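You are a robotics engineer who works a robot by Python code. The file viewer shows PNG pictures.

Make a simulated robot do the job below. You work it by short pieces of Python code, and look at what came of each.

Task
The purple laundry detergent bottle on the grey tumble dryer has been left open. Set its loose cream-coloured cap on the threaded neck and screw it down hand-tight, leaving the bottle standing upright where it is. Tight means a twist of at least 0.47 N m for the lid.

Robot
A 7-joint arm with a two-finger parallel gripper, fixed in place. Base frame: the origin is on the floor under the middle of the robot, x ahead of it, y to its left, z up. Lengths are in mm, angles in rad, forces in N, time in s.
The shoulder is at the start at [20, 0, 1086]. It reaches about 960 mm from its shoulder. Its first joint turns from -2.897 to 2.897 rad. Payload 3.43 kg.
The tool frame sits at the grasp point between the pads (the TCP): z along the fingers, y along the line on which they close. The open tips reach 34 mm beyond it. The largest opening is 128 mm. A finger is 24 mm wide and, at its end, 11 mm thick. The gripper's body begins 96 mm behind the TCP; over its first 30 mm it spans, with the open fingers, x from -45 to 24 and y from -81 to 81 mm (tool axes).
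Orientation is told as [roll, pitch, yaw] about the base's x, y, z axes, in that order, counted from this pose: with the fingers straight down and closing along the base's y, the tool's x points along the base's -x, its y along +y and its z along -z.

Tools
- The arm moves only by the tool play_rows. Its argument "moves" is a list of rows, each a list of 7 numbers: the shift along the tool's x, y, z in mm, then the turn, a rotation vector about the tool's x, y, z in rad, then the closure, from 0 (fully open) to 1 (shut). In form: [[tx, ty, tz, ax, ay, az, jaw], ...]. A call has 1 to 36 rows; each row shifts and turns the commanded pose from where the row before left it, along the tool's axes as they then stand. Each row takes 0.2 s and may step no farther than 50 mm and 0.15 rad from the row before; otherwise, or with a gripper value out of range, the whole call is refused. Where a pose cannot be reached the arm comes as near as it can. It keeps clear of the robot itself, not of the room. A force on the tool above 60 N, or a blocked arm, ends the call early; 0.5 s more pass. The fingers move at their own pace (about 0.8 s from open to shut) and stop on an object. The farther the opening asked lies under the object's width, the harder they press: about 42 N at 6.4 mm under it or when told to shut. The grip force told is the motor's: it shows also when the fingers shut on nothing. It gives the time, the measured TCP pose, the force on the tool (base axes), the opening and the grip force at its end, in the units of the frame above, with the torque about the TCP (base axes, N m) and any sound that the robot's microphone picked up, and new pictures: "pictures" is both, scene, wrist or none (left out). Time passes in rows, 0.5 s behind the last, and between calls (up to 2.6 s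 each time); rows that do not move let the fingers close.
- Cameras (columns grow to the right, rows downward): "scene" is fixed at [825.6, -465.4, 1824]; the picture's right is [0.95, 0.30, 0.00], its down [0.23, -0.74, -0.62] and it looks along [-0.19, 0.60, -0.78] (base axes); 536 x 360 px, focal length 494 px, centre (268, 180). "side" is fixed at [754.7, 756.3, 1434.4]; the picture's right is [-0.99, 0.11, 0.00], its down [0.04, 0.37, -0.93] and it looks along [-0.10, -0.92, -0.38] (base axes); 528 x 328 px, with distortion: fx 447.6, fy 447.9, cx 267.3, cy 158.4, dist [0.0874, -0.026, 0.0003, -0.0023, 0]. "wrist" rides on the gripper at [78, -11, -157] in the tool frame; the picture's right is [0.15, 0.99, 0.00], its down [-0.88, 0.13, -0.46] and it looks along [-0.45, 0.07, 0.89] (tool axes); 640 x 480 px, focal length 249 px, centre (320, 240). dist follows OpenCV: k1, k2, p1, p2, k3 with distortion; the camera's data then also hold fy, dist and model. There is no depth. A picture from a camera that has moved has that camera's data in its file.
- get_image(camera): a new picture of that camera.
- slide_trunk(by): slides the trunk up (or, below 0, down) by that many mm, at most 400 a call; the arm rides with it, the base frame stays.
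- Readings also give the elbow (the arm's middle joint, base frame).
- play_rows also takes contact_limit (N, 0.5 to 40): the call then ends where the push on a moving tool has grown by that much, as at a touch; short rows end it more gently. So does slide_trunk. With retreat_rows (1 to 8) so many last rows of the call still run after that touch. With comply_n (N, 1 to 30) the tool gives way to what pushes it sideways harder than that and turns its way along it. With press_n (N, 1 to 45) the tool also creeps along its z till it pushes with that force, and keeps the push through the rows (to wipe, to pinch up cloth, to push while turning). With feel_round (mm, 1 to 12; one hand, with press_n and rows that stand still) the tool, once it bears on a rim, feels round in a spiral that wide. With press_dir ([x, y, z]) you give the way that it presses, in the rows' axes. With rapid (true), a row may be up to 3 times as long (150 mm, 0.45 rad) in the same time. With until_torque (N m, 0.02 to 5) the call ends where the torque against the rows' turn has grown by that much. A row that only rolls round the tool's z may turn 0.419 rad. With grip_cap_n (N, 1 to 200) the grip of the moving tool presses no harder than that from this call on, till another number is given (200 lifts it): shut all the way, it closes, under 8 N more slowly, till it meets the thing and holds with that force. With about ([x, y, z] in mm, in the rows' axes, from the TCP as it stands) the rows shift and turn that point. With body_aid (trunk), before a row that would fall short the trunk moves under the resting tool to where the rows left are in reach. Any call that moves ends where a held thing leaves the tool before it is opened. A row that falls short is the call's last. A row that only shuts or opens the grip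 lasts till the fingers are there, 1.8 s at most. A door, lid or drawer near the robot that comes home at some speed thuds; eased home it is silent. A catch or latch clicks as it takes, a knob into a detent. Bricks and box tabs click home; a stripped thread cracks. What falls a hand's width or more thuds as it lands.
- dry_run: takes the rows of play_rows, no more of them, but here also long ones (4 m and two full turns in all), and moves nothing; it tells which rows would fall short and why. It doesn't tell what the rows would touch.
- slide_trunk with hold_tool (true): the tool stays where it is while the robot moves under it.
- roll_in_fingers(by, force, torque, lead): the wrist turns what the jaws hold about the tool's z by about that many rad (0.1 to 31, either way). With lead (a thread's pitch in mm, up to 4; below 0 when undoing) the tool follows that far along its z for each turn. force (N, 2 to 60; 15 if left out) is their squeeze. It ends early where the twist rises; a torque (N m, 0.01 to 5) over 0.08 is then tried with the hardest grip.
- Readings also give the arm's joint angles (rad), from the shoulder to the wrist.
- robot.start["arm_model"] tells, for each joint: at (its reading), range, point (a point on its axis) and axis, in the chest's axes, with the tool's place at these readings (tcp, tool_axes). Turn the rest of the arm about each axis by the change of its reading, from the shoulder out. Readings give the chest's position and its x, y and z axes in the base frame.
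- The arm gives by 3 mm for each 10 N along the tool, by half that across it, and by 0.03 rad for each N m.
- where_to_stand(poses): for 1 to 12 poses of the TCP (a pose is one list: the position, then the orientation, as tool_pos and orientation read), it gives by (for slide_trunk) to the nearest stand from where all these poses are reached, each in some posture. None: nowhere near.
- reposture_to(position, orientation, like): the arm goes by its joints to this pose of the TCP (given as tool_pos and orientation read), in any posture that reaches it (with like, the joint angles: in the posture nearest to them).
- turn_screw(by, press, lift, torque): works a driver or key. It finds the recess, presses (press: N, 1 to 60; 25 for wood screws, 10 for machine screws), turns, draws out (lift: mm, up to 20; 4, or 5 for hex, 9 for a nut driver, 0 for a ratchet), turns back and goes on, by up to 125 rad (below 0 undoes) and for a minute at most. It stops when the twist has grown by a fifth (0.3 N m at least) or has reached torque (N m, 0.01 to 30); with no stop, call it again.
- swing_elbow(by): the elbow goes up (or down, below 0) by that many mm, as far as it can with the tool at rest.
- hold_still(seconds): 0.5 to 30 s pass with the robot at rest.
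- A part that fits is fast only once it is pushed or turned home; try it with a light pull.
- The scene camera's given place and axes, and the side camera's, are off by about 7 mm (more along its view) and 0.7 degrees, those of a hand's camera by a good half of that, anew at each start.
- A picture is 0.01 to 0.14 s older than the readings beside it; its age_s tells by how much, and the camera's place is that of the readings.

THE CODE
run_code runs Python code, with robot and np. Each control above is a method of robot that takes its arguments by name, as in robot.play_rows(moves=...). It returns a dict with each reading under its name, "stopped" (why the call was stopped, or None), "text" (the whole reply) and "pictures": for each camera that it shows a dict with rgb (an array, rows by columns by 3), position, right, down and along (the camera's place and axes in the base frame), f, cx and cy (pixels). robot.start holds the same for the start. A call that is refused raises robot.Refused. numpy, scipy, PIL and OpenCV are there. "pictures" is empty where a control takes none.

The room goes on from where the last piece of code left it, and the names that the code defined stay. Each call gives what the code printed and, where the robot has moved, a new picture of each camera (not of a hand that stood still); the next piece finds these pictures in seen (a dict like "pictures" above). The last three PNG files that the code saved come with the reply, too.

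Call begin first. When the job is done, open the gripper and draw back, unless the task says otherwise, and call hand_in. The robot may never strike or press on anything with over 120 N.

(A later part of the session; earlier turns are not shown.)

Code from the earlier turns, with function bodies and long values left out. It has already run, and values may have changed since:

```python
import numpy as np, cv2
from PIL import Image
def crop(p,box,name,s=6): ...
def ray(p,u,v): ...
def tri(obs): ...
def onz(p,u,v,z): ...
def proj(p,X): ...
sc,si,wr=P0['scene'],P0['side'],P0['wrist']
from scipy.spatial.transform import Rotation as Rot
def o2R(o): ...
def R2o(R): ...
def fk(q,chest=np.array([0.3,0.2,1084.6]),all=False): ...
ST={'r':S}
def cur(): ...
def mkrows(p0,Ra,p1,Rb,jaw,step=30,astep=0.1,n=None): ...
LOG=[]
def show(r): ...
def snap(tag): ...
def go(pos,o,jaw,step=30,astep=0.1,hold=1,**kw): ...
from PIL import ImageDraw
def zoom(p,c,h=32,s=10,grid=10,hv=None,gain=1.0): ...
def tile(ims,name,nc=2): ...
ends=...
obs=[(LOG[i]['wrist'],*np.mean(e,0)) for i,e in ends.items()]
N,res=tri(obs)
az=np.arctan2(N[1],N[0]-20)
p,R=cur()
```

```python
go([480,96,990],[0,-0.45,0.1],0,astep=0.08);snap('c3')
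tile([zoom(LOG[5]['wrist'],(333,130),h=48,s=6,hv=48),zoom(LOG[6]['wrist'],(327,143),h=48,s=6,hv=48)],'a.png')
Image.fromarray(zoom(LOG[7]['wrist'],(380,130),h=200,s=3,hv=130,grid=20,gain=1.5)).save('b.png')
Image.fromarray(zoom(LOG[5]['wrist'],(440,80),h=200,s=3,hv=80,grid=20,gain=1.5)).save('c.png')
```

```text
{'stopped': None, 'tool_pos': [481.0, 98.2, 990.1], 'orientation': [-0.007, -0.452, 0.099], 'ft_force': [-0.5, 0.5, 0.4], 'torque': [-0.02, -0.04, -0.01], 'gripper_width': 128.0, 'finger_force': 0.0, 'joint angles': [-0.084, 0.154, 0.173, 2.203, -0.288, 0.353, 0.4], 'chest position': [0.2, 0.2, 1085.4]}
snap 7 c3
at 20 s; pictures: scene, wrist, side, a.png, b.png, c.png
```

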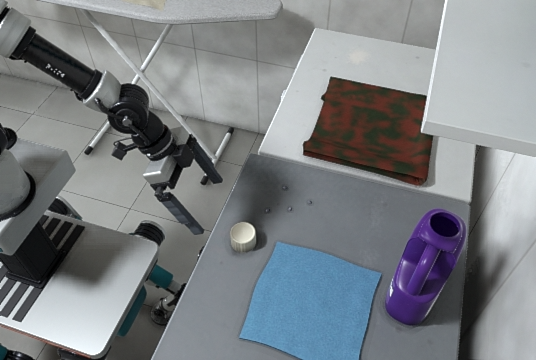

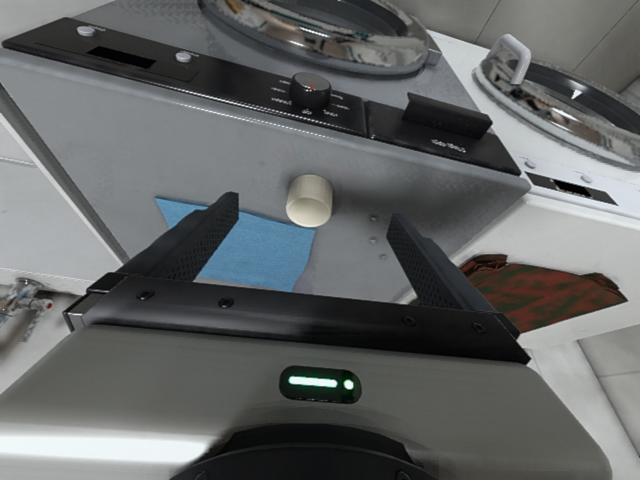

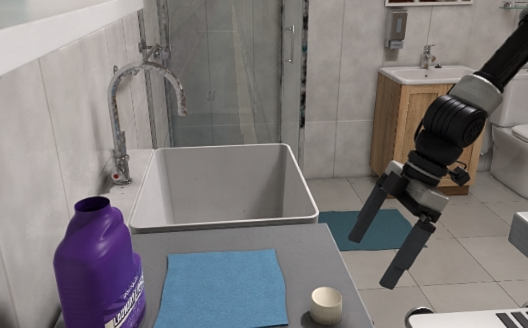

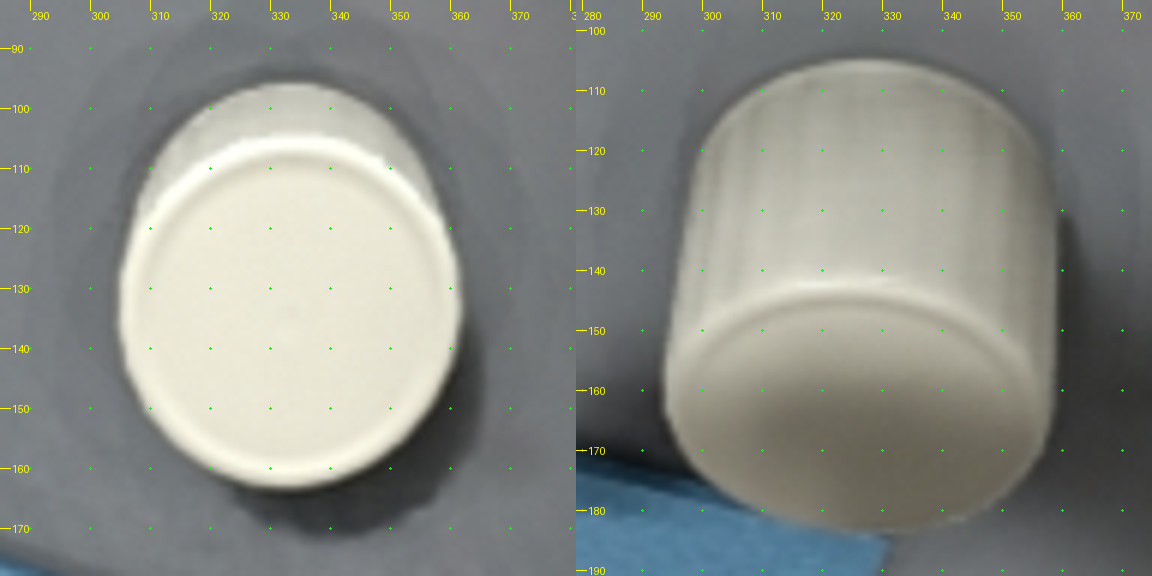

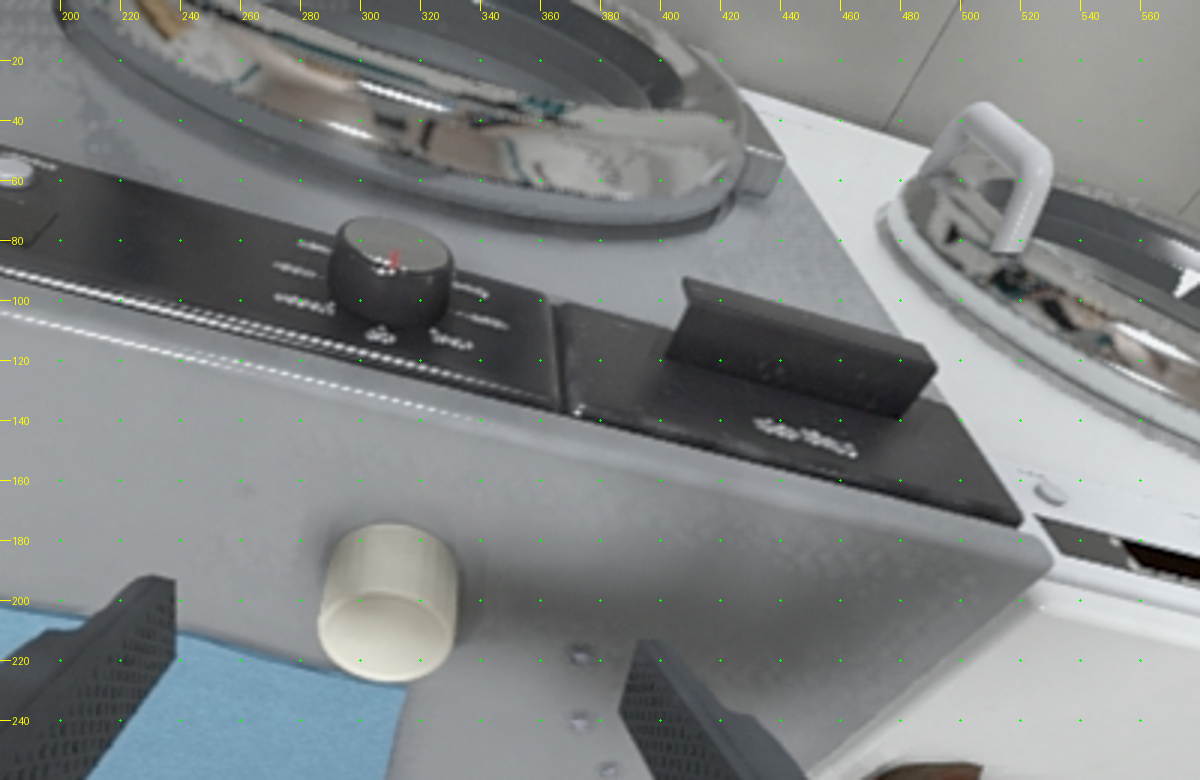

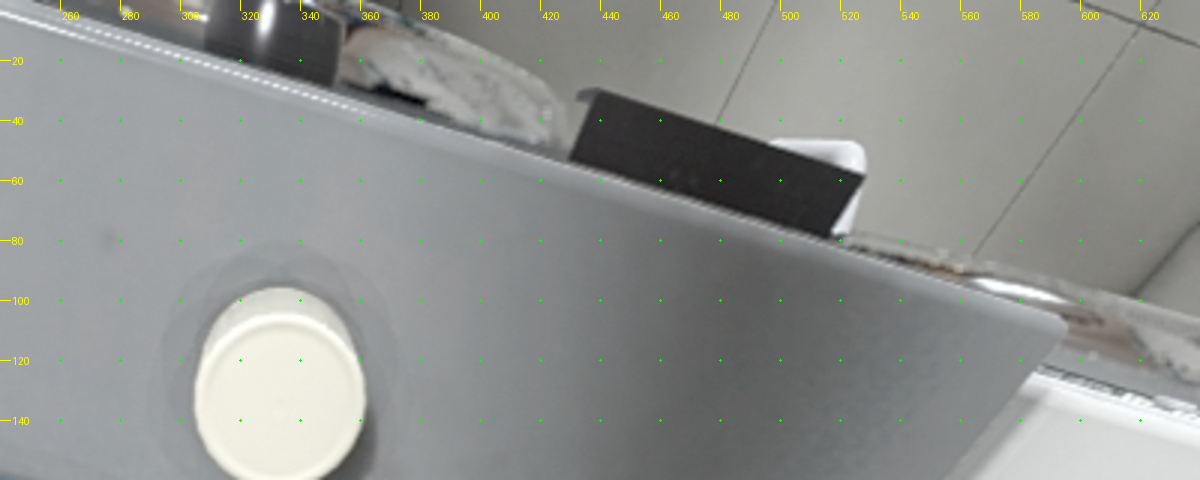

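```python
from scipy.optimize import least_squares
from scipy.spatial import ConvexHull
W=lambda i:LOG[i]['wrist']
def capcontour(p,c,h=55,up=4):
    x0,y0=c[0]-h,c[1]-h
    a=cv2.resize(p['rgb'][y0:y0+2*h,x0:x0+2*h],None,fx=up,fy=up,interpolation=cv2.INTER_CUBIC).astype(float)
    m=cv2.GaussianBlur(a[...,0]+a[...,1]-2*a[...,2],(0,0),2)>10
    n,l=cv2.connectedComponents(m.astype(np.uint8));m=(l==l[h*up,h*up]).astype(np.uint8)
    cs,_=cv2.findContours(m,cv2.RETR_EXTERNAL,cv2.CHAIN_APPROX_NONE);cc=max(cs,key=len)[:,0].astype(float)
    return (cc+0.5)/up+[x0,y0]
def hulldist(pts,q):
    E=ConvexHull(pts).equations;return (q@E[:,:2].T+E[:,2]).max(1)
th=np.linspace(0,2*np.pi,90,endpoint=False)
def cyl(x,y,z0,z1,r,ch=1.5):
    return np.vstack([np.c_[x+rr*np.cos(th),y+rr*np.sin(th),np.full_like(th,z)] for z,rr in ((z0,r),(z1-ch,r),(z1,r-ch))])
cons={5:capcontour(W(5),(333,130))[::6],6:capcontour(W(6),(327,143))[::6],7:capcontour(W(7),(309,200),40)[::6]}
f=lambda v:np.concatenate([hulldist(proj(W(i),cyl(*v)),c) for i,c in cons.items()])
s=least_squares(f,[577,96,848,888,27],loss='soft_l1',f_scale=0.5);print(s.x,np.std(s.fun));CAP=s.x
ims=[]
for i,c in ((5,(333,130)),(6,(327,143)),(7,(309,200))):
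    z=zoom(W(i),c,h=48,s=4).copy()
    for u in proj(W(i),cyl(*CAP)): cv2.circle(z,tuple(int(t) for t in (u-np.array(c)+48)*4),1,(255,0,0))
    ims.append(z)
tile(ims,'a.png',3)
print('cloth corner',tri([(W(5),334.5,188.5),(W(6),331.5,184.5),(W(7),315,229)]),tri([(W(5),137.5,141.5),(W(6),112.5,138.5),(W(7),154,197)]))
print('dryer corner',tri([(W(5),596,109),(W(7),531,188)]))
print('handle',tri([(W(5),438,30),(W(7),409,100)]),tri([(W(5),528,59),(W(7),492,123)]))
print('edge',[onz(W(7),u,v,850).round(0) for u,v in ((180,104),(326,137))],[onz(W(5),u,v,850).round(0) for u,v in ((240,6),(360,37))])
print('knob',tri([(W(7),311,81),(W(0),423,171)]))
```

```text
[571.25306731  95.84706578 848.95151436 885.83594069  28.35693818] 0.6027271935242556
cloth corner (array([641. , 116.9, 852.1]), [np.float64(0.2), np.float64(1.3), np.float64(1.5)]) (array([ 640.7, -117.1,  851.9]), [np.float64(0.4), np.float64(0.9), np.float64(0.6)])
dryer corner (array([490.7, 357.2, 842.4]), [np.float64(0.0), np.float64(0.0)])
handle (array([463.3, 191.4, 762.8]), [np.float64(0.2), np.float64(0.2)]) (array([462.4, 309.5, 761.7]), [np.float64(0.0), np.float64(0.0)])
edge [array([493., -53., 850.]), array([488.,  96., 850.])] [array([497.,  -7., 850.]), array([493.,  99., 850.])]
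knob (array([473.2,  68.8, 764.7]), [np.float64(0.7), np.float64(0.7)])
at 20 s; pictures: a.png
```

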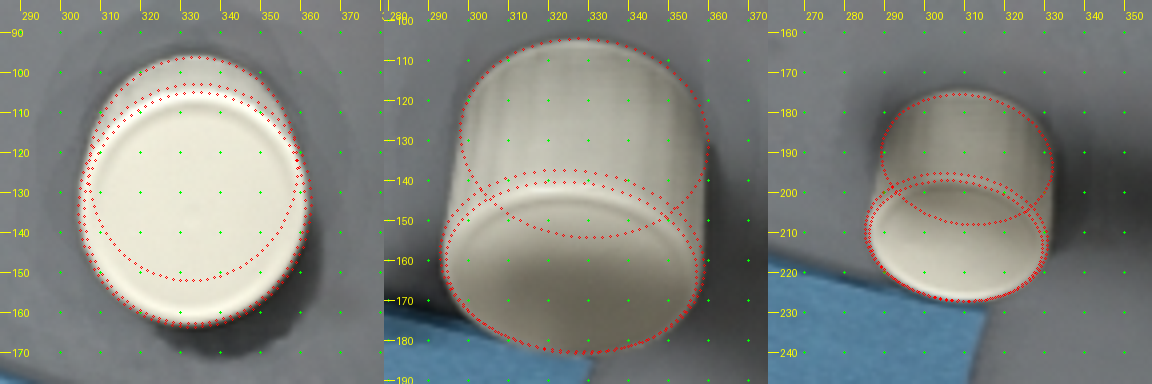

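```python
p,R=LOG[5]['pose'];w=W(5)
Rc0=R.T@np.c_[w['right'],w['down'],w['along']];tc0=R.T@(w['position']-p)
print(Rc0.round(4),tc0)
for i in range(8):
    p,R=LOG[i]['pose'];w=W(i);print(i,(R.T@(w['position']-p)).round(1),Rot.from_matrix(Rc0.T@R.T@np.c_[w['right'],w['down'],w['along']]).as_rotvec().round(4))
camT={'position':tc0,'right':Rc0[:,0],'down':Rc0[:,1],'along':Rc0[:,2],'f':248.9,'cx':320,'cy':240}
for s_ in (-1,1): print(proj(camT,np.array([[12,s_*64,34],[-12,s_*64,34],[12,s_*75,34]])).round(1))
tile([zoom(W(4),(230,210),h=28,s=10,gain=1.8),zoom(W(4),(398,228),h=28,s=10,gain=1.8)],'a.png')
tile([zoom(W(5),(430,192),h=45,s=6),zoom(W(6),(430,192),h=45,s=6),zoom(W(7),(375,235),h=45,s=6),zoom(W(0),(470,240),h=45,s=6)],'b.png')
tile([zoom(W(5),(334,188),h=15,s=10),zoom(W(6),(331,184),h=15,s=10),zoom(W(7),(315,229),h=15,s=10),zoom(W(0),(392,234),h=15,s=10),zoom(W(5),(138,142),h=15,s=10),zoom(W(6),(113,139),h=15,s=10),zoom(W(7),(154,197),h=15,s=10),zoom(W(0),(342,231),h=15,s=10)],'c.png',4)
```

```text
[[ 0.1429 -0.8812 -0.4506]
 [ 0.9897  0.1282  0.0634]
 [ 0.0019 -0.455   0.8905]] [  78.11035344  -11.59593294 -156.22085976]
0 [  76.7  -11.3 -155. ] [-0.0001  0.0031 -0.0006]
1 [  77.3  -13.5 -156.3] [-0.0006  0.0041 -0.0024]
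2 [  78.6  -10.7 -157. ] [-0.0026  0.0009 -0.0017]
3 [  77.2  -10.4 -156.5] [ 0.0007  0.002  -0.0027]
4 [  78.6  -12.8 -157.9] [-0.0011  0.0038 -0.0017]
5 [  78.1  -11.6 -156.2] [-0. -0.  0.]
6 [  77.7  -10.7 -156.3] [ 0.0009  0.0029 -0.0017]
7 [  76.8  -11.9 -155.9] [-0.0008  0.0033 -0.0013]
[[242.5 195.5]
 [242.5 223.3]
 [228.4 193.5]]
[[400.2 217.3]
 [392.2 243. ]
 [413.2 219.1]]
at 20 s; pictures: a.png, b.png, c.png
```

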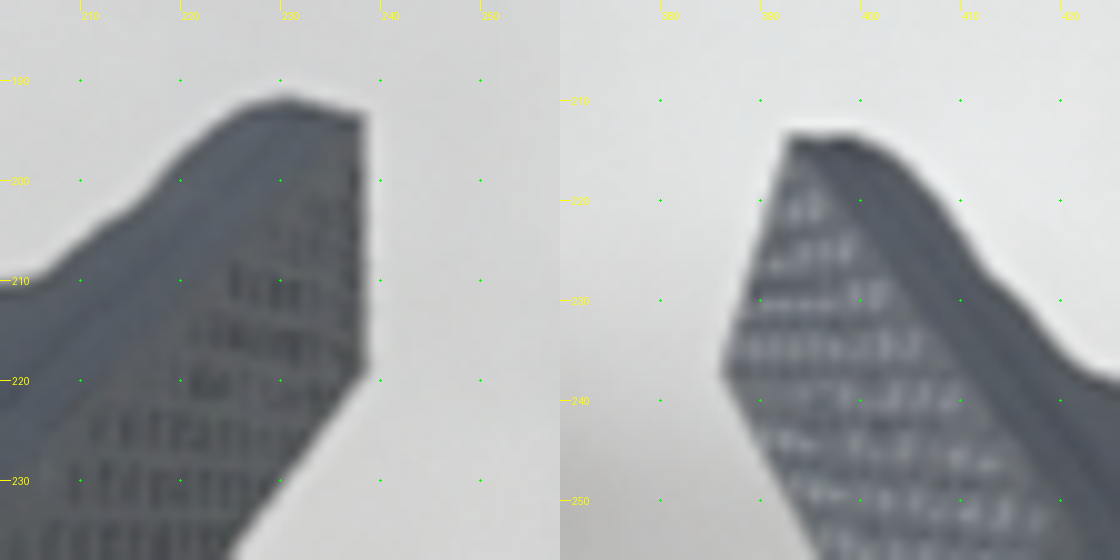

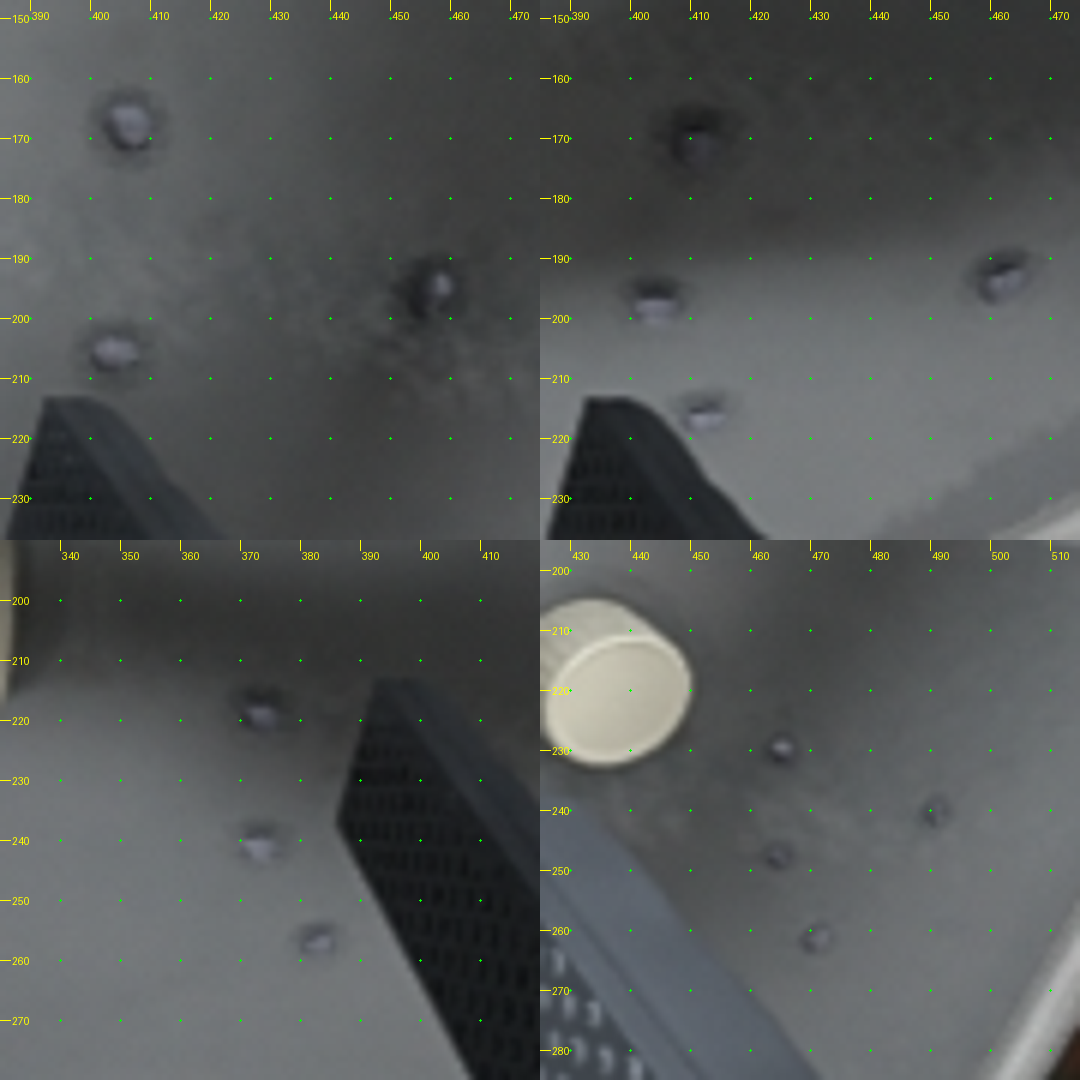

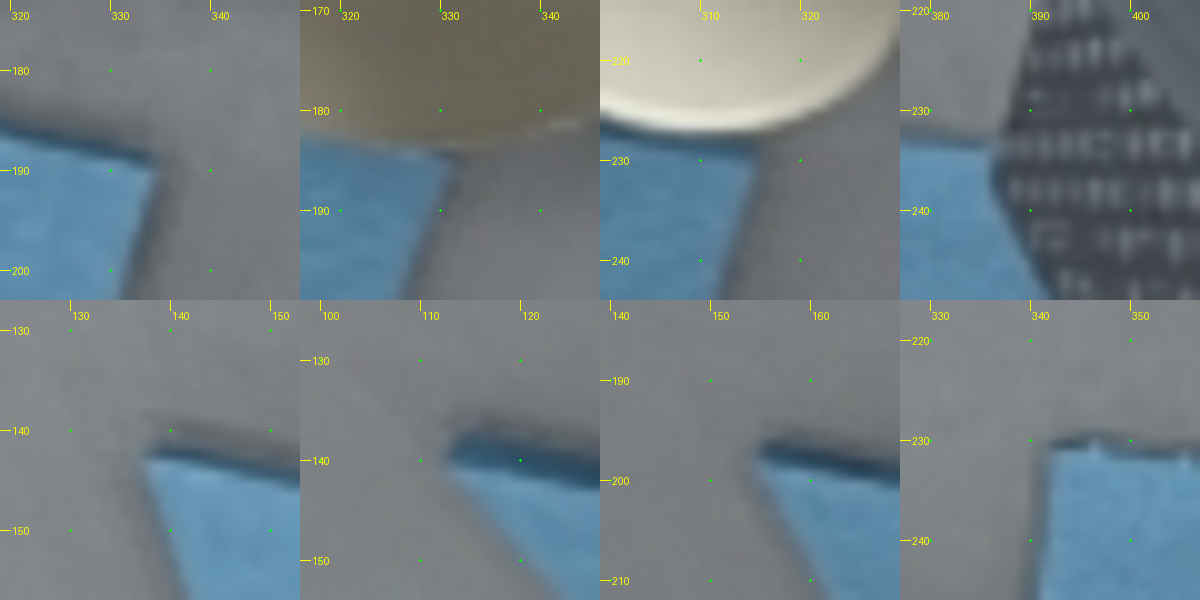

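```python
def adj(p,v):
    Rm=np.c_[p['right'],p['down'],p['along']];u,_,vt=np.linalg.svd(Rm);Rm=u@vt
    q=dict(p);q['position']=p['position']+Rm@v[:3];Rn=Rm@Rot.from_rotvec(v[3:6]).as_matrix()
    q['right'],q['down'],q['along']=Rn.T;return q
camT={'position':np.array([77.6,-11.5,-156.4]),'f':248.9,'cx':320,'cy':240}
Rc1=Rc0@Rot.from_rotvec([-0.0005,0.0025,-0.0015]).as_matrix();camT['right'],camT['down'],camT['along']=Rc1.T
PTS={
'neck':{1:(328.9,162),2:(361.45,183.05),3:(280,167.95),4:(323.5,182.05),'sc':(444.3,224.5),'si':(92.3,204)},
'd1':{5:(406.3,167.8),6:(410.8,170.5),7:(373.3,218.6),0:(465.2,229.8),'sc':(267.5,210.7)},
'd2':{5:(404,205.5),6:(404.2,197.3),7:(373.2,240.5),0:(464.5,247.5),'sc':(289.8,209.5)},
'd3':{6:(412.3,215.8),7:(383.2,256.5),0:(471,261.3),'sc':(309.8,202.5)},
'd4':{5:(457.5,195),6:(462.3,193.2),0:(490.7,240.2),'sc':(285,187.8)},
'A':{5:(334.8,190),6:(331.6,186),7:(315.7,230.3),'sc':(277.5,241.7),'si':(287.7,323.3)},
'B':{5:(137.3,142.6),6:(112.3,140.3),7:(154.3,198),0:(342,231),'sc':(239.3,337.7),'si':(274.5,249)},
'captop':{5:(333.2,133.3),6:(326.2,162.6),7:(308.8,211.8),0:(437.9,221.7),'sc':(243.2,232),'si':(326.7,296.3)},
'shelf':{'sc':(421.3,132.5),'si':(143.5,8)},
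}
tips=np.array([[238.6,193.4],[238.6,219.3],[392.8,213.2],[386.2,237.2]])
def runBA():
    names=list(PTS);views=sorted({k for d in PTS.values() for k in d if not isinstance(k,str)})
    def cams(v):
        C={'sc':adj(sc,v[6:12]),'si':adj(si,v[12:18])}
        for j,i in enumerate(views): C[i]=adj(adj(W(i),v[:6]),v[21+6*j:27+6*j])
        return C
    o=21+6*len(views)
    X0=np.array([tri([({'sc':sc,'si':si}[k] if isinstance(k,str) else W(k),*uv) for k,uv in PTS[n].items()])[0] for n in names])
    def f(v):
        C=cams(v);X=v[o:].reshape(-1,3);r=[]
        for n,x in zip(names,X):
            for k,uv in PTS[n].items(): r+=list((proj(C[k],x)[0]-uv)/0.45)
        hw,tz,hy=12+v[18],34+v[19],64+v[20]
        r+=list(((proj(adj(camT,v[:6]),np.array([[hw,-hy,tz],[-hw,-hy,tz],[hw,hy,tz],[-hw,hy,tz]]))-tips)/0.4).ravel())
        r+=list(v[:3]/3)+list(v[3:6]/0.006)+list(v[6:9]/7)+list(v[9:12]/0.012)+list(v[12:15]/7)+list(v[15:18]/0.012)+list(v[18:21]/[0.6,1,0.4])
        r+=list((v[21:o].reshape(-1,6)/[.5,.5,.5,.0015,.0015,.0015]).ravel())
        return np.array(r)
    s=least_squares(f,np.r_[np.zeros(o),X0.ravel()],x_scale='jac')
    cov=np.linalg.inv(s.jac.T@s.jac);sd=np.sqrt(np.diag(cov))
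    print('rms',np.sqrt(np.mean(s.fun**2)),'wrist',s.x[:6].round(4),sd[:6].round(4),'\nscene',s.x[6:12].round(4),'\nside',s.x[12:18].round(4),'tips',s.x[18:21].round(2))
    for n,x,e in zip(names,s.x[o:].reshape(-1,3),sd[o:].reshape(-1,3)):print(n,x.round(1),e.round(1))
    return s.x,dict(zip(names,s.x[o:].reshape(-1,3)))
V,XP=runBA()
cw=lambda p:adj(p,V[:6]);csc=lambda p:adj(p,V[6:12]);csi=lambda p:adj(p,V[12:18])
f=lambda v:np.concatenate([hulldist(proj(cw(W(i)),cyl(*v)),c) for i,c in cons.items()])
s=least_squares(f,CAP,loss='soft_l1',f_scale=0.5);print(s.x,np.std(s.fun));CAP=s.x
print(cw(camT)['position'])
```

```text
rms 0.5089199618732972 wrist [ 3.4434e+00  2.8282e+00 -4.9495e+00 -2.1000e-03  1.0000e-03  1.2500e-02] [0.5481 0.806  1.1528 0.003  0.0022 0.002 ] 
scene [-7.8613e+00 -1.9676e+00  5.1207e+00  1.0700e-02 -8.4000e-03 -7.2000e-03] 
side [ 4.1857e+00 -1.9401e+00 -6.1148e+00 -3.0000e-04 -4.4000e-03  4.1000e-03] tips [-0.61 -0.18  0.08]
neck [ 957.4   95.2 1101.9] [1.1 0.7 0.8]
d1 [596.9 200.2 849.7] [1.2 0.9 1.4]
d2 [646.9 220.3 849.4] [1.3 1.  1.4]
d3 [686.8 255.6 849. ] [1.5 1.2 1.5]
d4 [616.  280.3 849.9] [1.3 1.4 1.5]
A [645.7 122.9 852.9] [1.1 0.6 1.2]
B [ 641.  -116.1  852.1] [1.2 0.9 1.2]
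captop [569.8 100.4 886.3] [1.  0.5 1.1]
shelf [ 860.8    1.6 1389.3] [1.7 2.8 1.6]
[570.89572465 100.89155577 849.6774352  887.72041674  28.82715864] 0.3968695985990178
[  77.84023273   -8.05289576 -162.09325539]
at 20 s; pictures: none, as the robot has not moved
```

```python
def lev(yaw): return o2R([0,-np.pi/2,yaw])
def dirv(yaw): return np.array([np.cos(yaw),np.sin(yaw),0])
OFF=10.
C0=np.array([570.6,100.7,0]);Y0=0.1
go([560,99,1010],[0,-0.6,0.1],0,astep=0.08)
r=go(C0-OFF*dirv(Y0)+[0,0,990],lev(Y0),0,astep=0.07)
print(r['elbow'],cur()[1].round(3))
snap('pre');
p,R=cur();print(robot.dry_run(moves=mkrows(p,R,C0-OFF*dirv(Y0)+[0,0,872],lev(Y0),0,step=15))['text'])
```

```text
{'stopped': None, 'tool_pos': [558.5, 95.8, 1007.5], 'orientation': [-0.001, -0.596, 0.104], 'ft_force': [0.8, -0.4, 0.1], 'torque': [0.01, 0.01, 0.02], 'gripper_width': 128.0, 'finger_force': 0.1, 'joint angles': [-0.101, 0.255, 0.113, 2.063, -0.36, 0.244, 0.424], 'chest position': [0.1, 0.2, 1085.4]}
{'stopped': None, 'tool_pos': [563.3, 103.3, 994.2], 'orientation': [1.968, -1.568, -1.866], 'ft_force': [1.0, 0.0, 0.0], 'torque': [0.02, 0.04, 0.04], 'gripper_width': 128.0, 'finger_force': 0.1, 'joint angles': [-1.049, 0.953, -0.826, 2.421, 0.312, -1.384, 0.623], 'chest position': [0.0, 0.3, 1085.4]}
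[198.7, 253.5, 1275.2] [[ 0.001 -0.102  0.995]
 [ 0.003  0.995  0.102]
 [-1.     0.003  0.001]]
snap 8 pre
every row is in reach
at 24 s; pictures: scene, wrist, side
```

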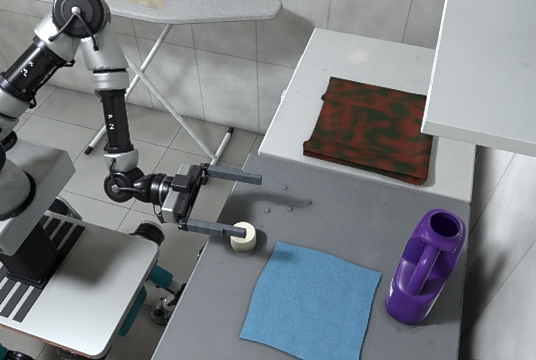

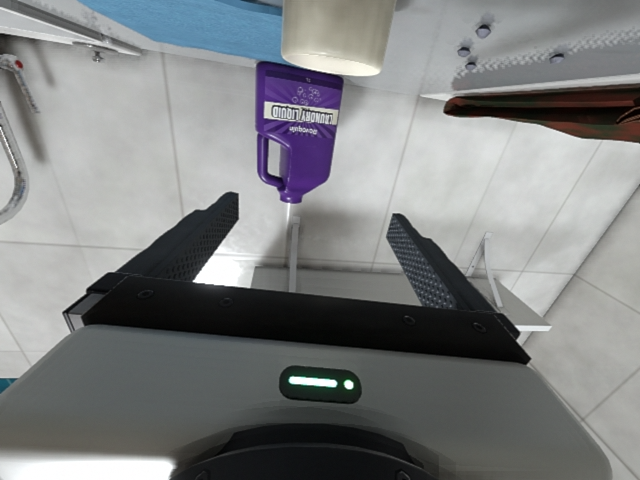

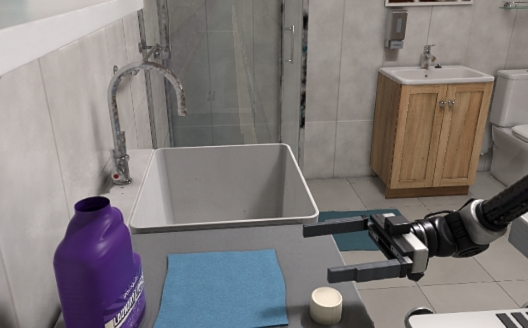

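```python
def rd(t=0.5):
    r=robot.hold_still(seconds=t);ST['r']=r;return r
def brief(r=None):
    r=r or ST['r'];ST['r']=r;p,R=cur()
    yaw=np.arctan2(R[1,2],R[0,2]);up=R.T@[0,0,1]
    print('stop',r['stopped'],'p',p.round(1),'yaw %.3f up_y %.3f up_z %.3f'%(yaw,up[1],up[2]),'F',r['ft_force'],'T',r['torque'],'w',r['gripper_width'],r['finger_force'],'q',r['joint angles'],'ch',r['chest position'][2])
for i in range(2): brief(rd())
r=go(C0-OFF*dirv(Y0)+[0,0,915],lev(Y0),0,step=15,hold=3,contact_limit=6);brief(rd())
```

```text
stop None p [563.5 103.1 994. ] yaw 0.105 up_y 0.002 up_z 0.001 F [-0.5, -0.1, 0.1] T [-0.01, 0.0, -0.02] w 128.0 0.0 q [-1.047, 0.955, -0.826, 2.421, 0.312, -1.386, 0.623] ch 1085.4
stop None p [563.4 103.  994. ] yaw 0.101 up_y 0.002 up_z 0.001 F [-0.3, -0.2, 0.4] T [-0.04, 0.02, 0.01] w 128.0 0.0 q [-1.047, 0.955, -0.826, 2.421, 0.312, -1.386, 0.623] ch 1085.4
{'stopped': None, 'tool_pos': [558.6, 99.9, 912.5], 'orientation': [2.129, -1.568, -2.028], 'ft_force': [-0.7, 0.4, -0.6], 'torque': [0.0, 0.0, 0.03], 'gripper_width': 128.0, 'finger_force': 0.0, 'joint angles': [-0.965, 1.187, -0.675, 2.334, 0.459, -1.508, 0.672], 'chest position': [0.0, 0.3, 1085.9]}
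stop None p [558.6  99.9 912.7] yaw 0.103 up_y 0.003 up_z 0.002 F [-0.4, 0.8, -0.6] T [0.01, 0.03, 0.02] w 128.0 0.0 q [-0.965, 1.185, -0.675, 2.334, 0.459, -1.508, 0.672] ch 1085.9
at 29 s; pictures: scene, wrist, side
```

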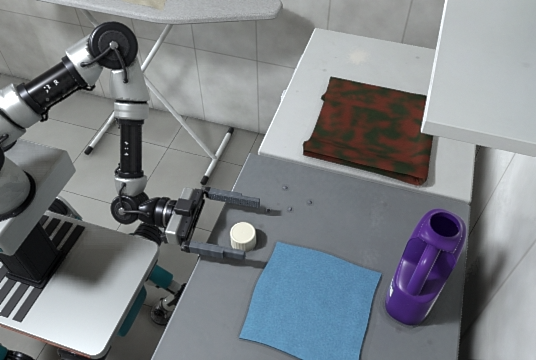

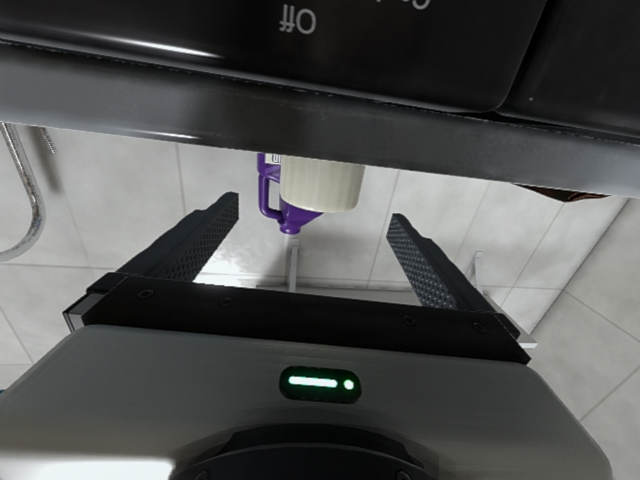

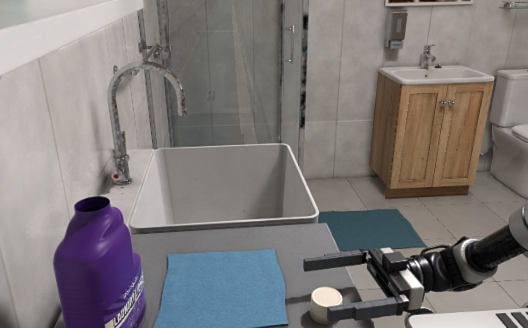

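```python
snap('pre2')
def goq(pos,o,jaw,step=15,astep=0.06,hold=2,**kw):
    p,R=cur();Rb=o2R(o) if np.ndim(o)==1 else o
    rows=mkrows(p,R,pos,Rb,jaw,step,astep)+[[0,0,0,0,0,0,jaw]]*hold
    t=robot.dry_run(moves=rows)['text']
    if 'every row is in reach' not in t:
        print('NOT MOVED:',t);return None
    r=robot.play_rows(moves=rows,**kw);brief(r);return r
G=C0-OFF*dirv(Y0)+[0,0,873];print(G)
goq(G,lev(Y0),0,step=8,contact_limit=5)
d=snap('atcap')
def overlay(p,pts,c,h,s,hv=None,gain=1.0):
    hv=hv or h
    z=zoom(p,c,h=h,s=s,hv=hv,gain=gain).copy()
    for u in proj(p,pts): cv2.circle(z,tuple(int(round(t)) for t in (u-np.array([int(c[0]-h),int(c[1]-hv)]))*s),1,(255,0,0))
    return z
pts=cyl(570.6,100.7,850,887.5,28.3)[::3]
tile([overlay(csc(d['scene']),pts,(225,230),60,5,hv=45),overlay(csi(d['side']),pts,(345,283),60,5,hv=45),overlay(cw(LOG[8]['wrist']),pts,(335,45),60,5,hv=45),overlay(cw(LOG[9]['wrist']),pts,(322,180),60,5,hv=45)],'a.png')
```

```text
snap 9 pre2
[560.64995835  99.70166583 873.        ]
stop None p [561.   99.4 874.8] yaw 0.093 up_y -0.006 up_z 0.005 F [0.5, -0.2, -0.9] T [-0.02, 0.01, -0.03] w 128.0 0.0 q [-0.932, 1.285, -0.611, 2.258, 0.529, -1.532, 0.658] ch 1085.9
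snap 10 atcap
at 32 s; pictures: scene, wrist, side, a.png
```

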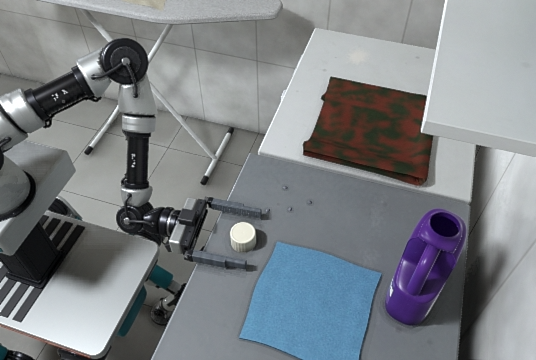

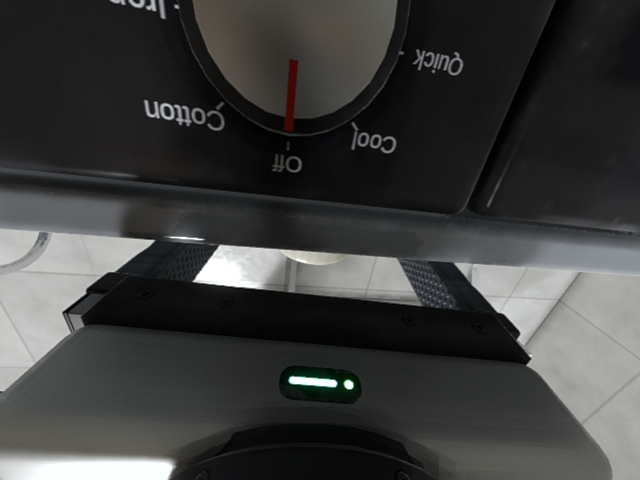

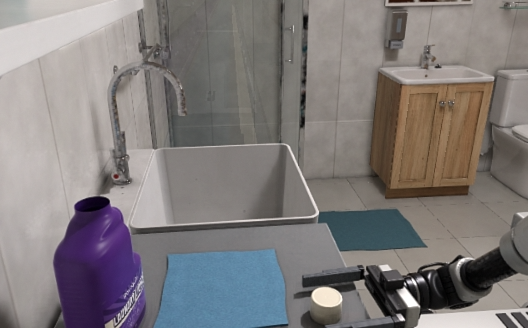

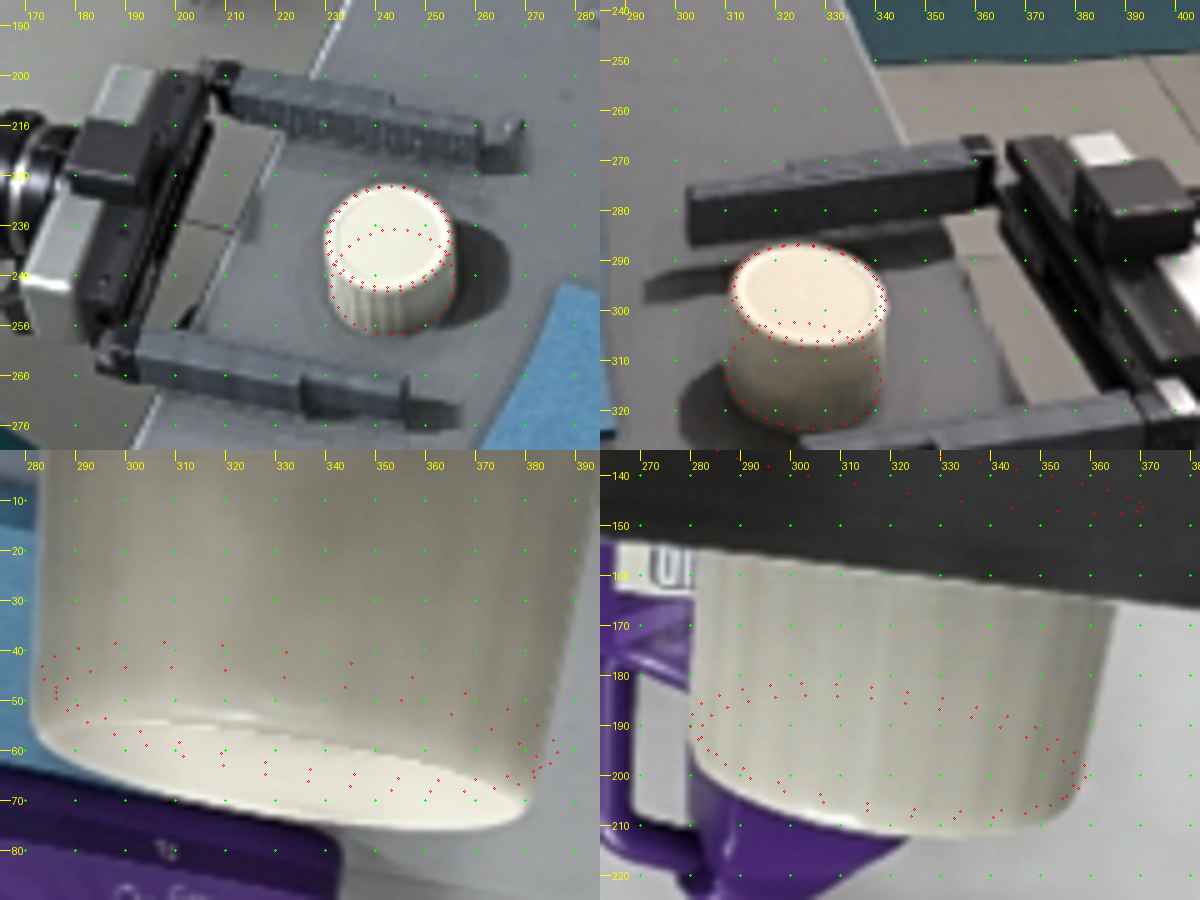

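```python
Z=lambda j:[0,0,0,0,0,0,j]
r=robot.play_rows(moves=[Z(0.25),Z(0.45),Z(0.45),Z(0.5),Z(0.53),Z(0.56),Z(0.6),Z(0.7),Z(1),Z(1)]);brief(r)
r=robot.play_rows(moves=[[-4,0,0,0,0,0,1]]*2+[[-12,0,0,0,0,0,1]]*8+[Z(1)]*2);brief(r)
d=snap('lifted')
Image.fromarray(zoom(d['wrist'],(320,200),h=90,s=6,hv=80)).save('a.png')
```

```text
stop None p [561.   99.4 874.6] yaw 0.092 up_y -0.006 up_z 0.004 F [0.7, -0.2, 0.4] T [0.01, -0.02, 0.02] w 56.4 41.7 q [-0.932, 1.285, -0.609, 2.258, 0.529, -1.532, 0.658] ch 1085.9
stop None p [561.4 100.5 977.4] yaw 0.093 up_y -0.006 up_z 0.003 F [-0.4, 1.0, 0.2] T [0.02, 0.04, 0.03] w 56.4 41.4 q [-1.031, 0.998, -0.791, 2.414, 0.354, -1.412, 0.623] ch 1085.2
snap 11 lifted
at 37 s; pictures: scene, wrist, side, a.png
```

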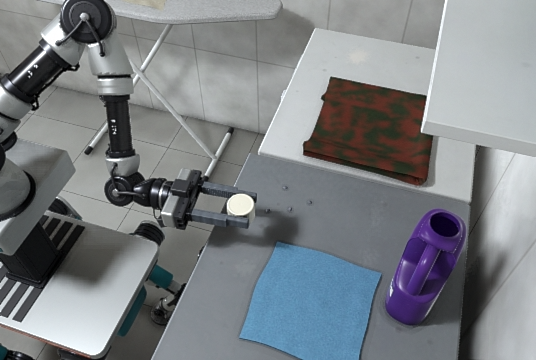

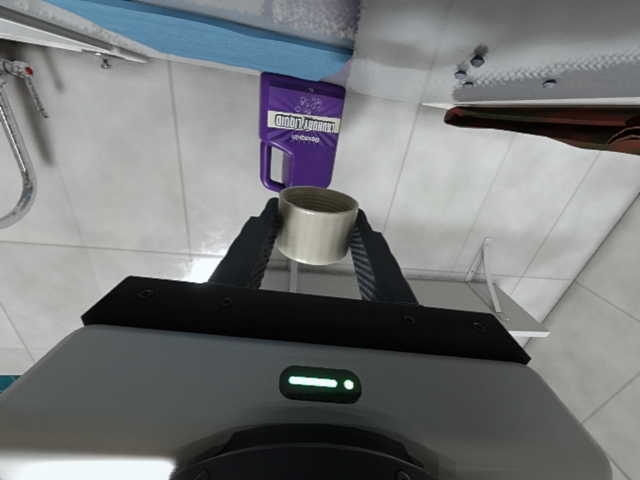

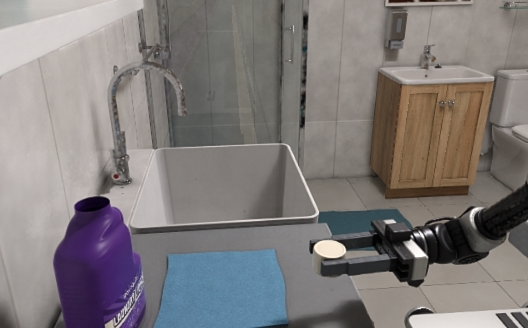

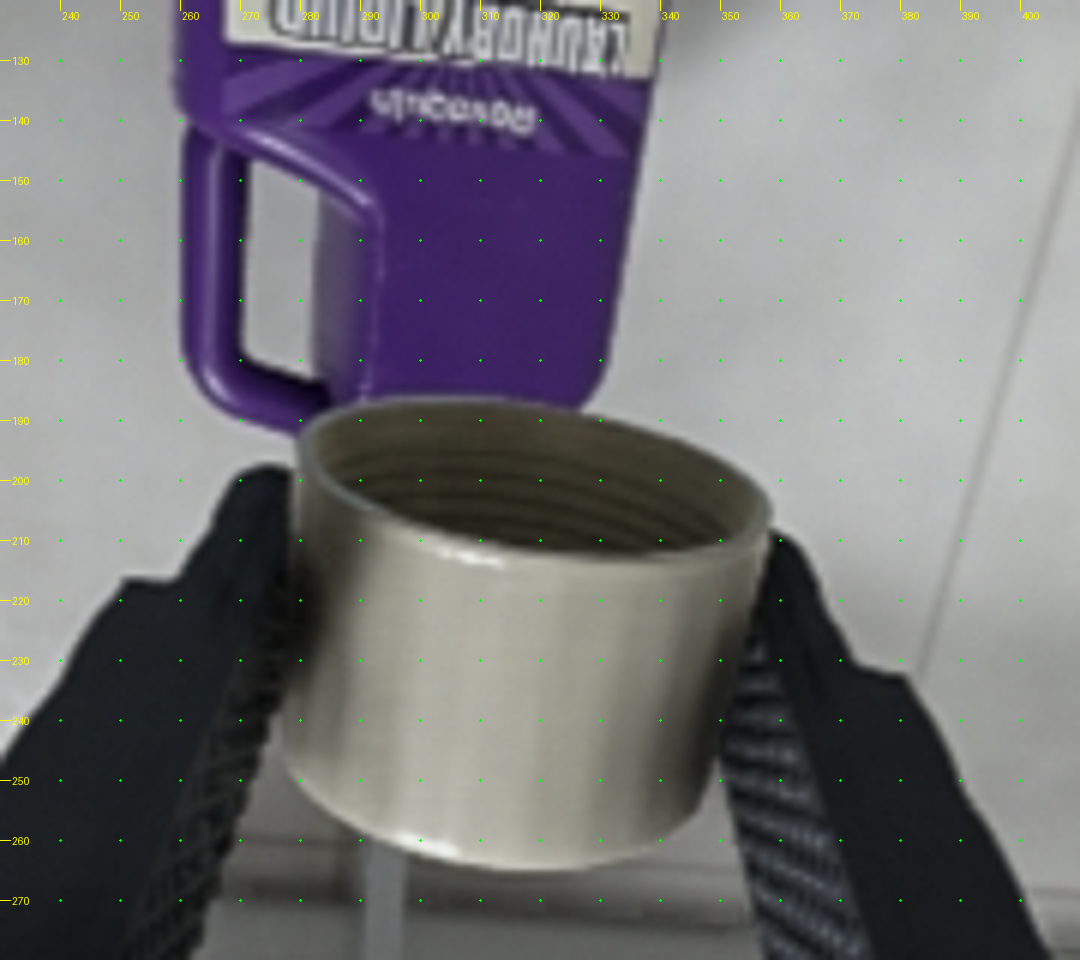

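```python
NK=XP['neck'].copy();AZ=np.arctan2(NK[1],NK[0]-20);print(AZ)
goq([620,95,1100],lev(AZ),1,step=25)
goq(NK-110*dirv(AZ)+[0,0,60],lev(AZ),1,step=25)
d=snap('near')
Image.fromarray(zoom(d['wrist'],(320,205),h=70,s=8,hv=70)).save('a.png')
```

```text
0.10123833641120708
stop None p [ 619.9   96.2 1100.5] yaw 0.098 up_y 0.000 up_z -0.004 F [0.1, -0.8, -0.6] T [0.0, 0.0, 0.01] w 56.4 41.2 q [-1.087, 0.693, -1.037, 2.297, 0.063, -1.084, 0.555] ch 1086.9
stop None p [ 850.9   82.4 1162. ] yaw 0.107 up_y 0.001 up_z 0.002 F [0.1, -0.3, -0.2] T [0.0, 0.02, 0.0] w 56.4 41.5 q [-0.62, 0.941, -0.892, 1.408, -0.155, -0.632, 0.81] ch 1084.4
snap 12 near
at 41 s; pictures: scene, wrist, side, a.png
```

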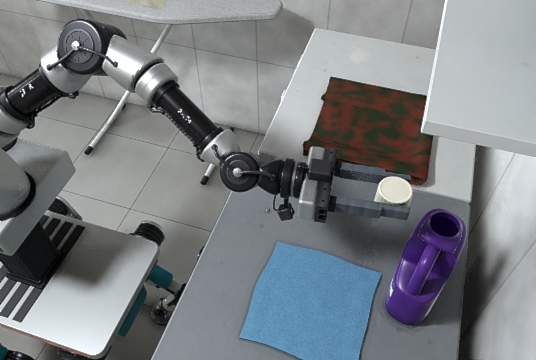

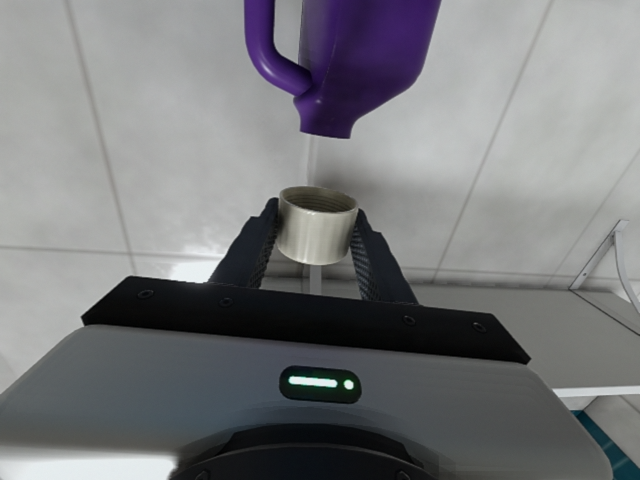

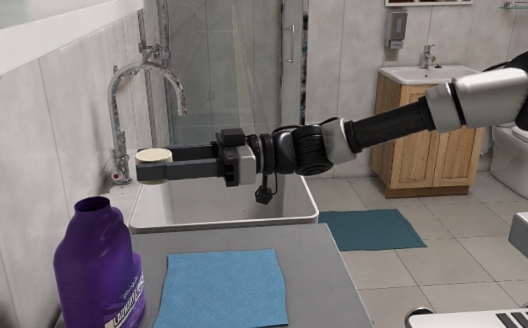

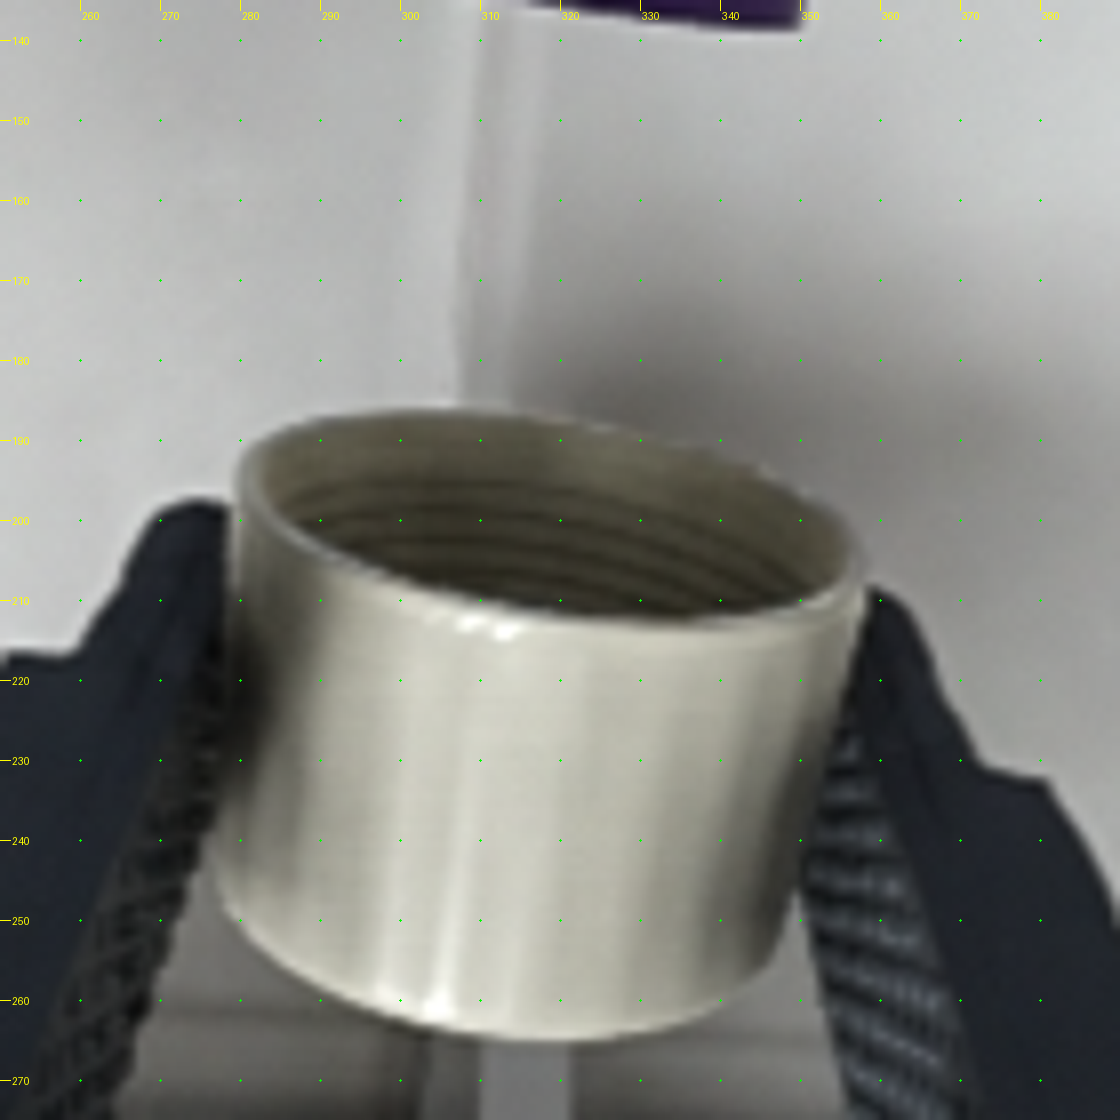

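```python
CT=cw(camT)
sil=np.array([(281,191),(285,188.6),(290,187.2),(305,186.1),(320,187.3),(330,189),(340,191.7),(350,196.4),(356,201.3),(358.4,206),(279.3,195),(278.3,210),(355,220),(352,235),(348,250),(277.5,247.5),(282,254),(290,259.3),(300,263),(310,264.6),(320,265.1),(330,264.1),(340,260.7),(345,256.7)])
inn=np.array([(283,196),(286,200.5),(290,203),(300,207.4),(310,210),(320,211.5),(330,212.2),(340,212),(350,210),(355,206.5)])
def capT(v,r,ring=None):
    xb,y,z,H,ty,tz=v[:6]
    L=[(0,r-0.5),(0.5,r),(H-1.5,r),(H,r-1.5)] if ring is None else [(0,ring)]
    P=np.vstack([np.c_[np.full_like(th,-h),rr*np.cos(th),rr*np.sin(th)] for h,rr in L])
    return P@Rot.from_rotvec([0,ty,tz]).as_matrix().T+[xb,y,z]
for r_ in (28.2,28.6,29):
    f=lambda v:np.r_[hulldist(proj(CT,capT(v,r_)),sil),hulldist(proj(CT,capT(v,r_,v[6])),inn)]
    s=least_squares(f,[24,0,10,39,0,0,26],x_scale='jac');print(r_,s.x.round(3),np.std(s.fun))
goq(NK-OFF*dirv(AZ)+[0,0,45],lev(AZ),1,step=15,contact_limit=4)
goq(NK-OFF*dirv(AZ)+[0,0,37],lev(AZ),1,step=5,contact_limit=4)
d=snap('hover')
tile([zoom(d['wrist'],(320,190),h=60,s=6,hv=50),zoom(d['side'],(92,192),h=36,s=10,hv=30),zoom(d['scene'],(447,215),h=36,s=10,hv=30)],'a.png')
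```

```text
28.2 [ 2.3897e+01 -2.1700e-01  9.3920e+00  3.9714e+01  1.6000e-02  8.0000e-03
  2.6064e+01] 0.2443953005501133
28.6 [ 2.3128e+01 -1.0500e-01  1.1833e+01  4.0261e+01  1.6000e-02  8.0000e-03
  2.6434e+01] 0.24399383231485353
29 [2.2358e+01 7.0000e-03 1.4274e+01 4.0809e+01 1.6000e-02 8.0000e-03
 2.6804e+01] 0.2436150374217549
stop None p [ 945.3   94.5 1146.2] yaw 0.100 up_y 0.002 up_z 0.003 F [-1.0, 0.1, 0.0] T [0.02, 0.02, 0.01] w 56.4 41.4 q [-0.38, 1.19, -0.784, 0.803, -0.161, -0.342, 0.869] ch 1084.4
stop None p [ 947.    94.9 1138.3] yaw 0.108 up_y 0.001 up_z -0.003 F [-0.7, 0.6, 1.1] T [0.0, 0.01, -0.01] w 56.4 41.7 q [-0.367, 1.204, -0.771, 0.784, -0.175, -0.342, 0.874] ch 1084.4
snap 13 hover
at 47 s; pictures: scene, wrist, side, a.png
```

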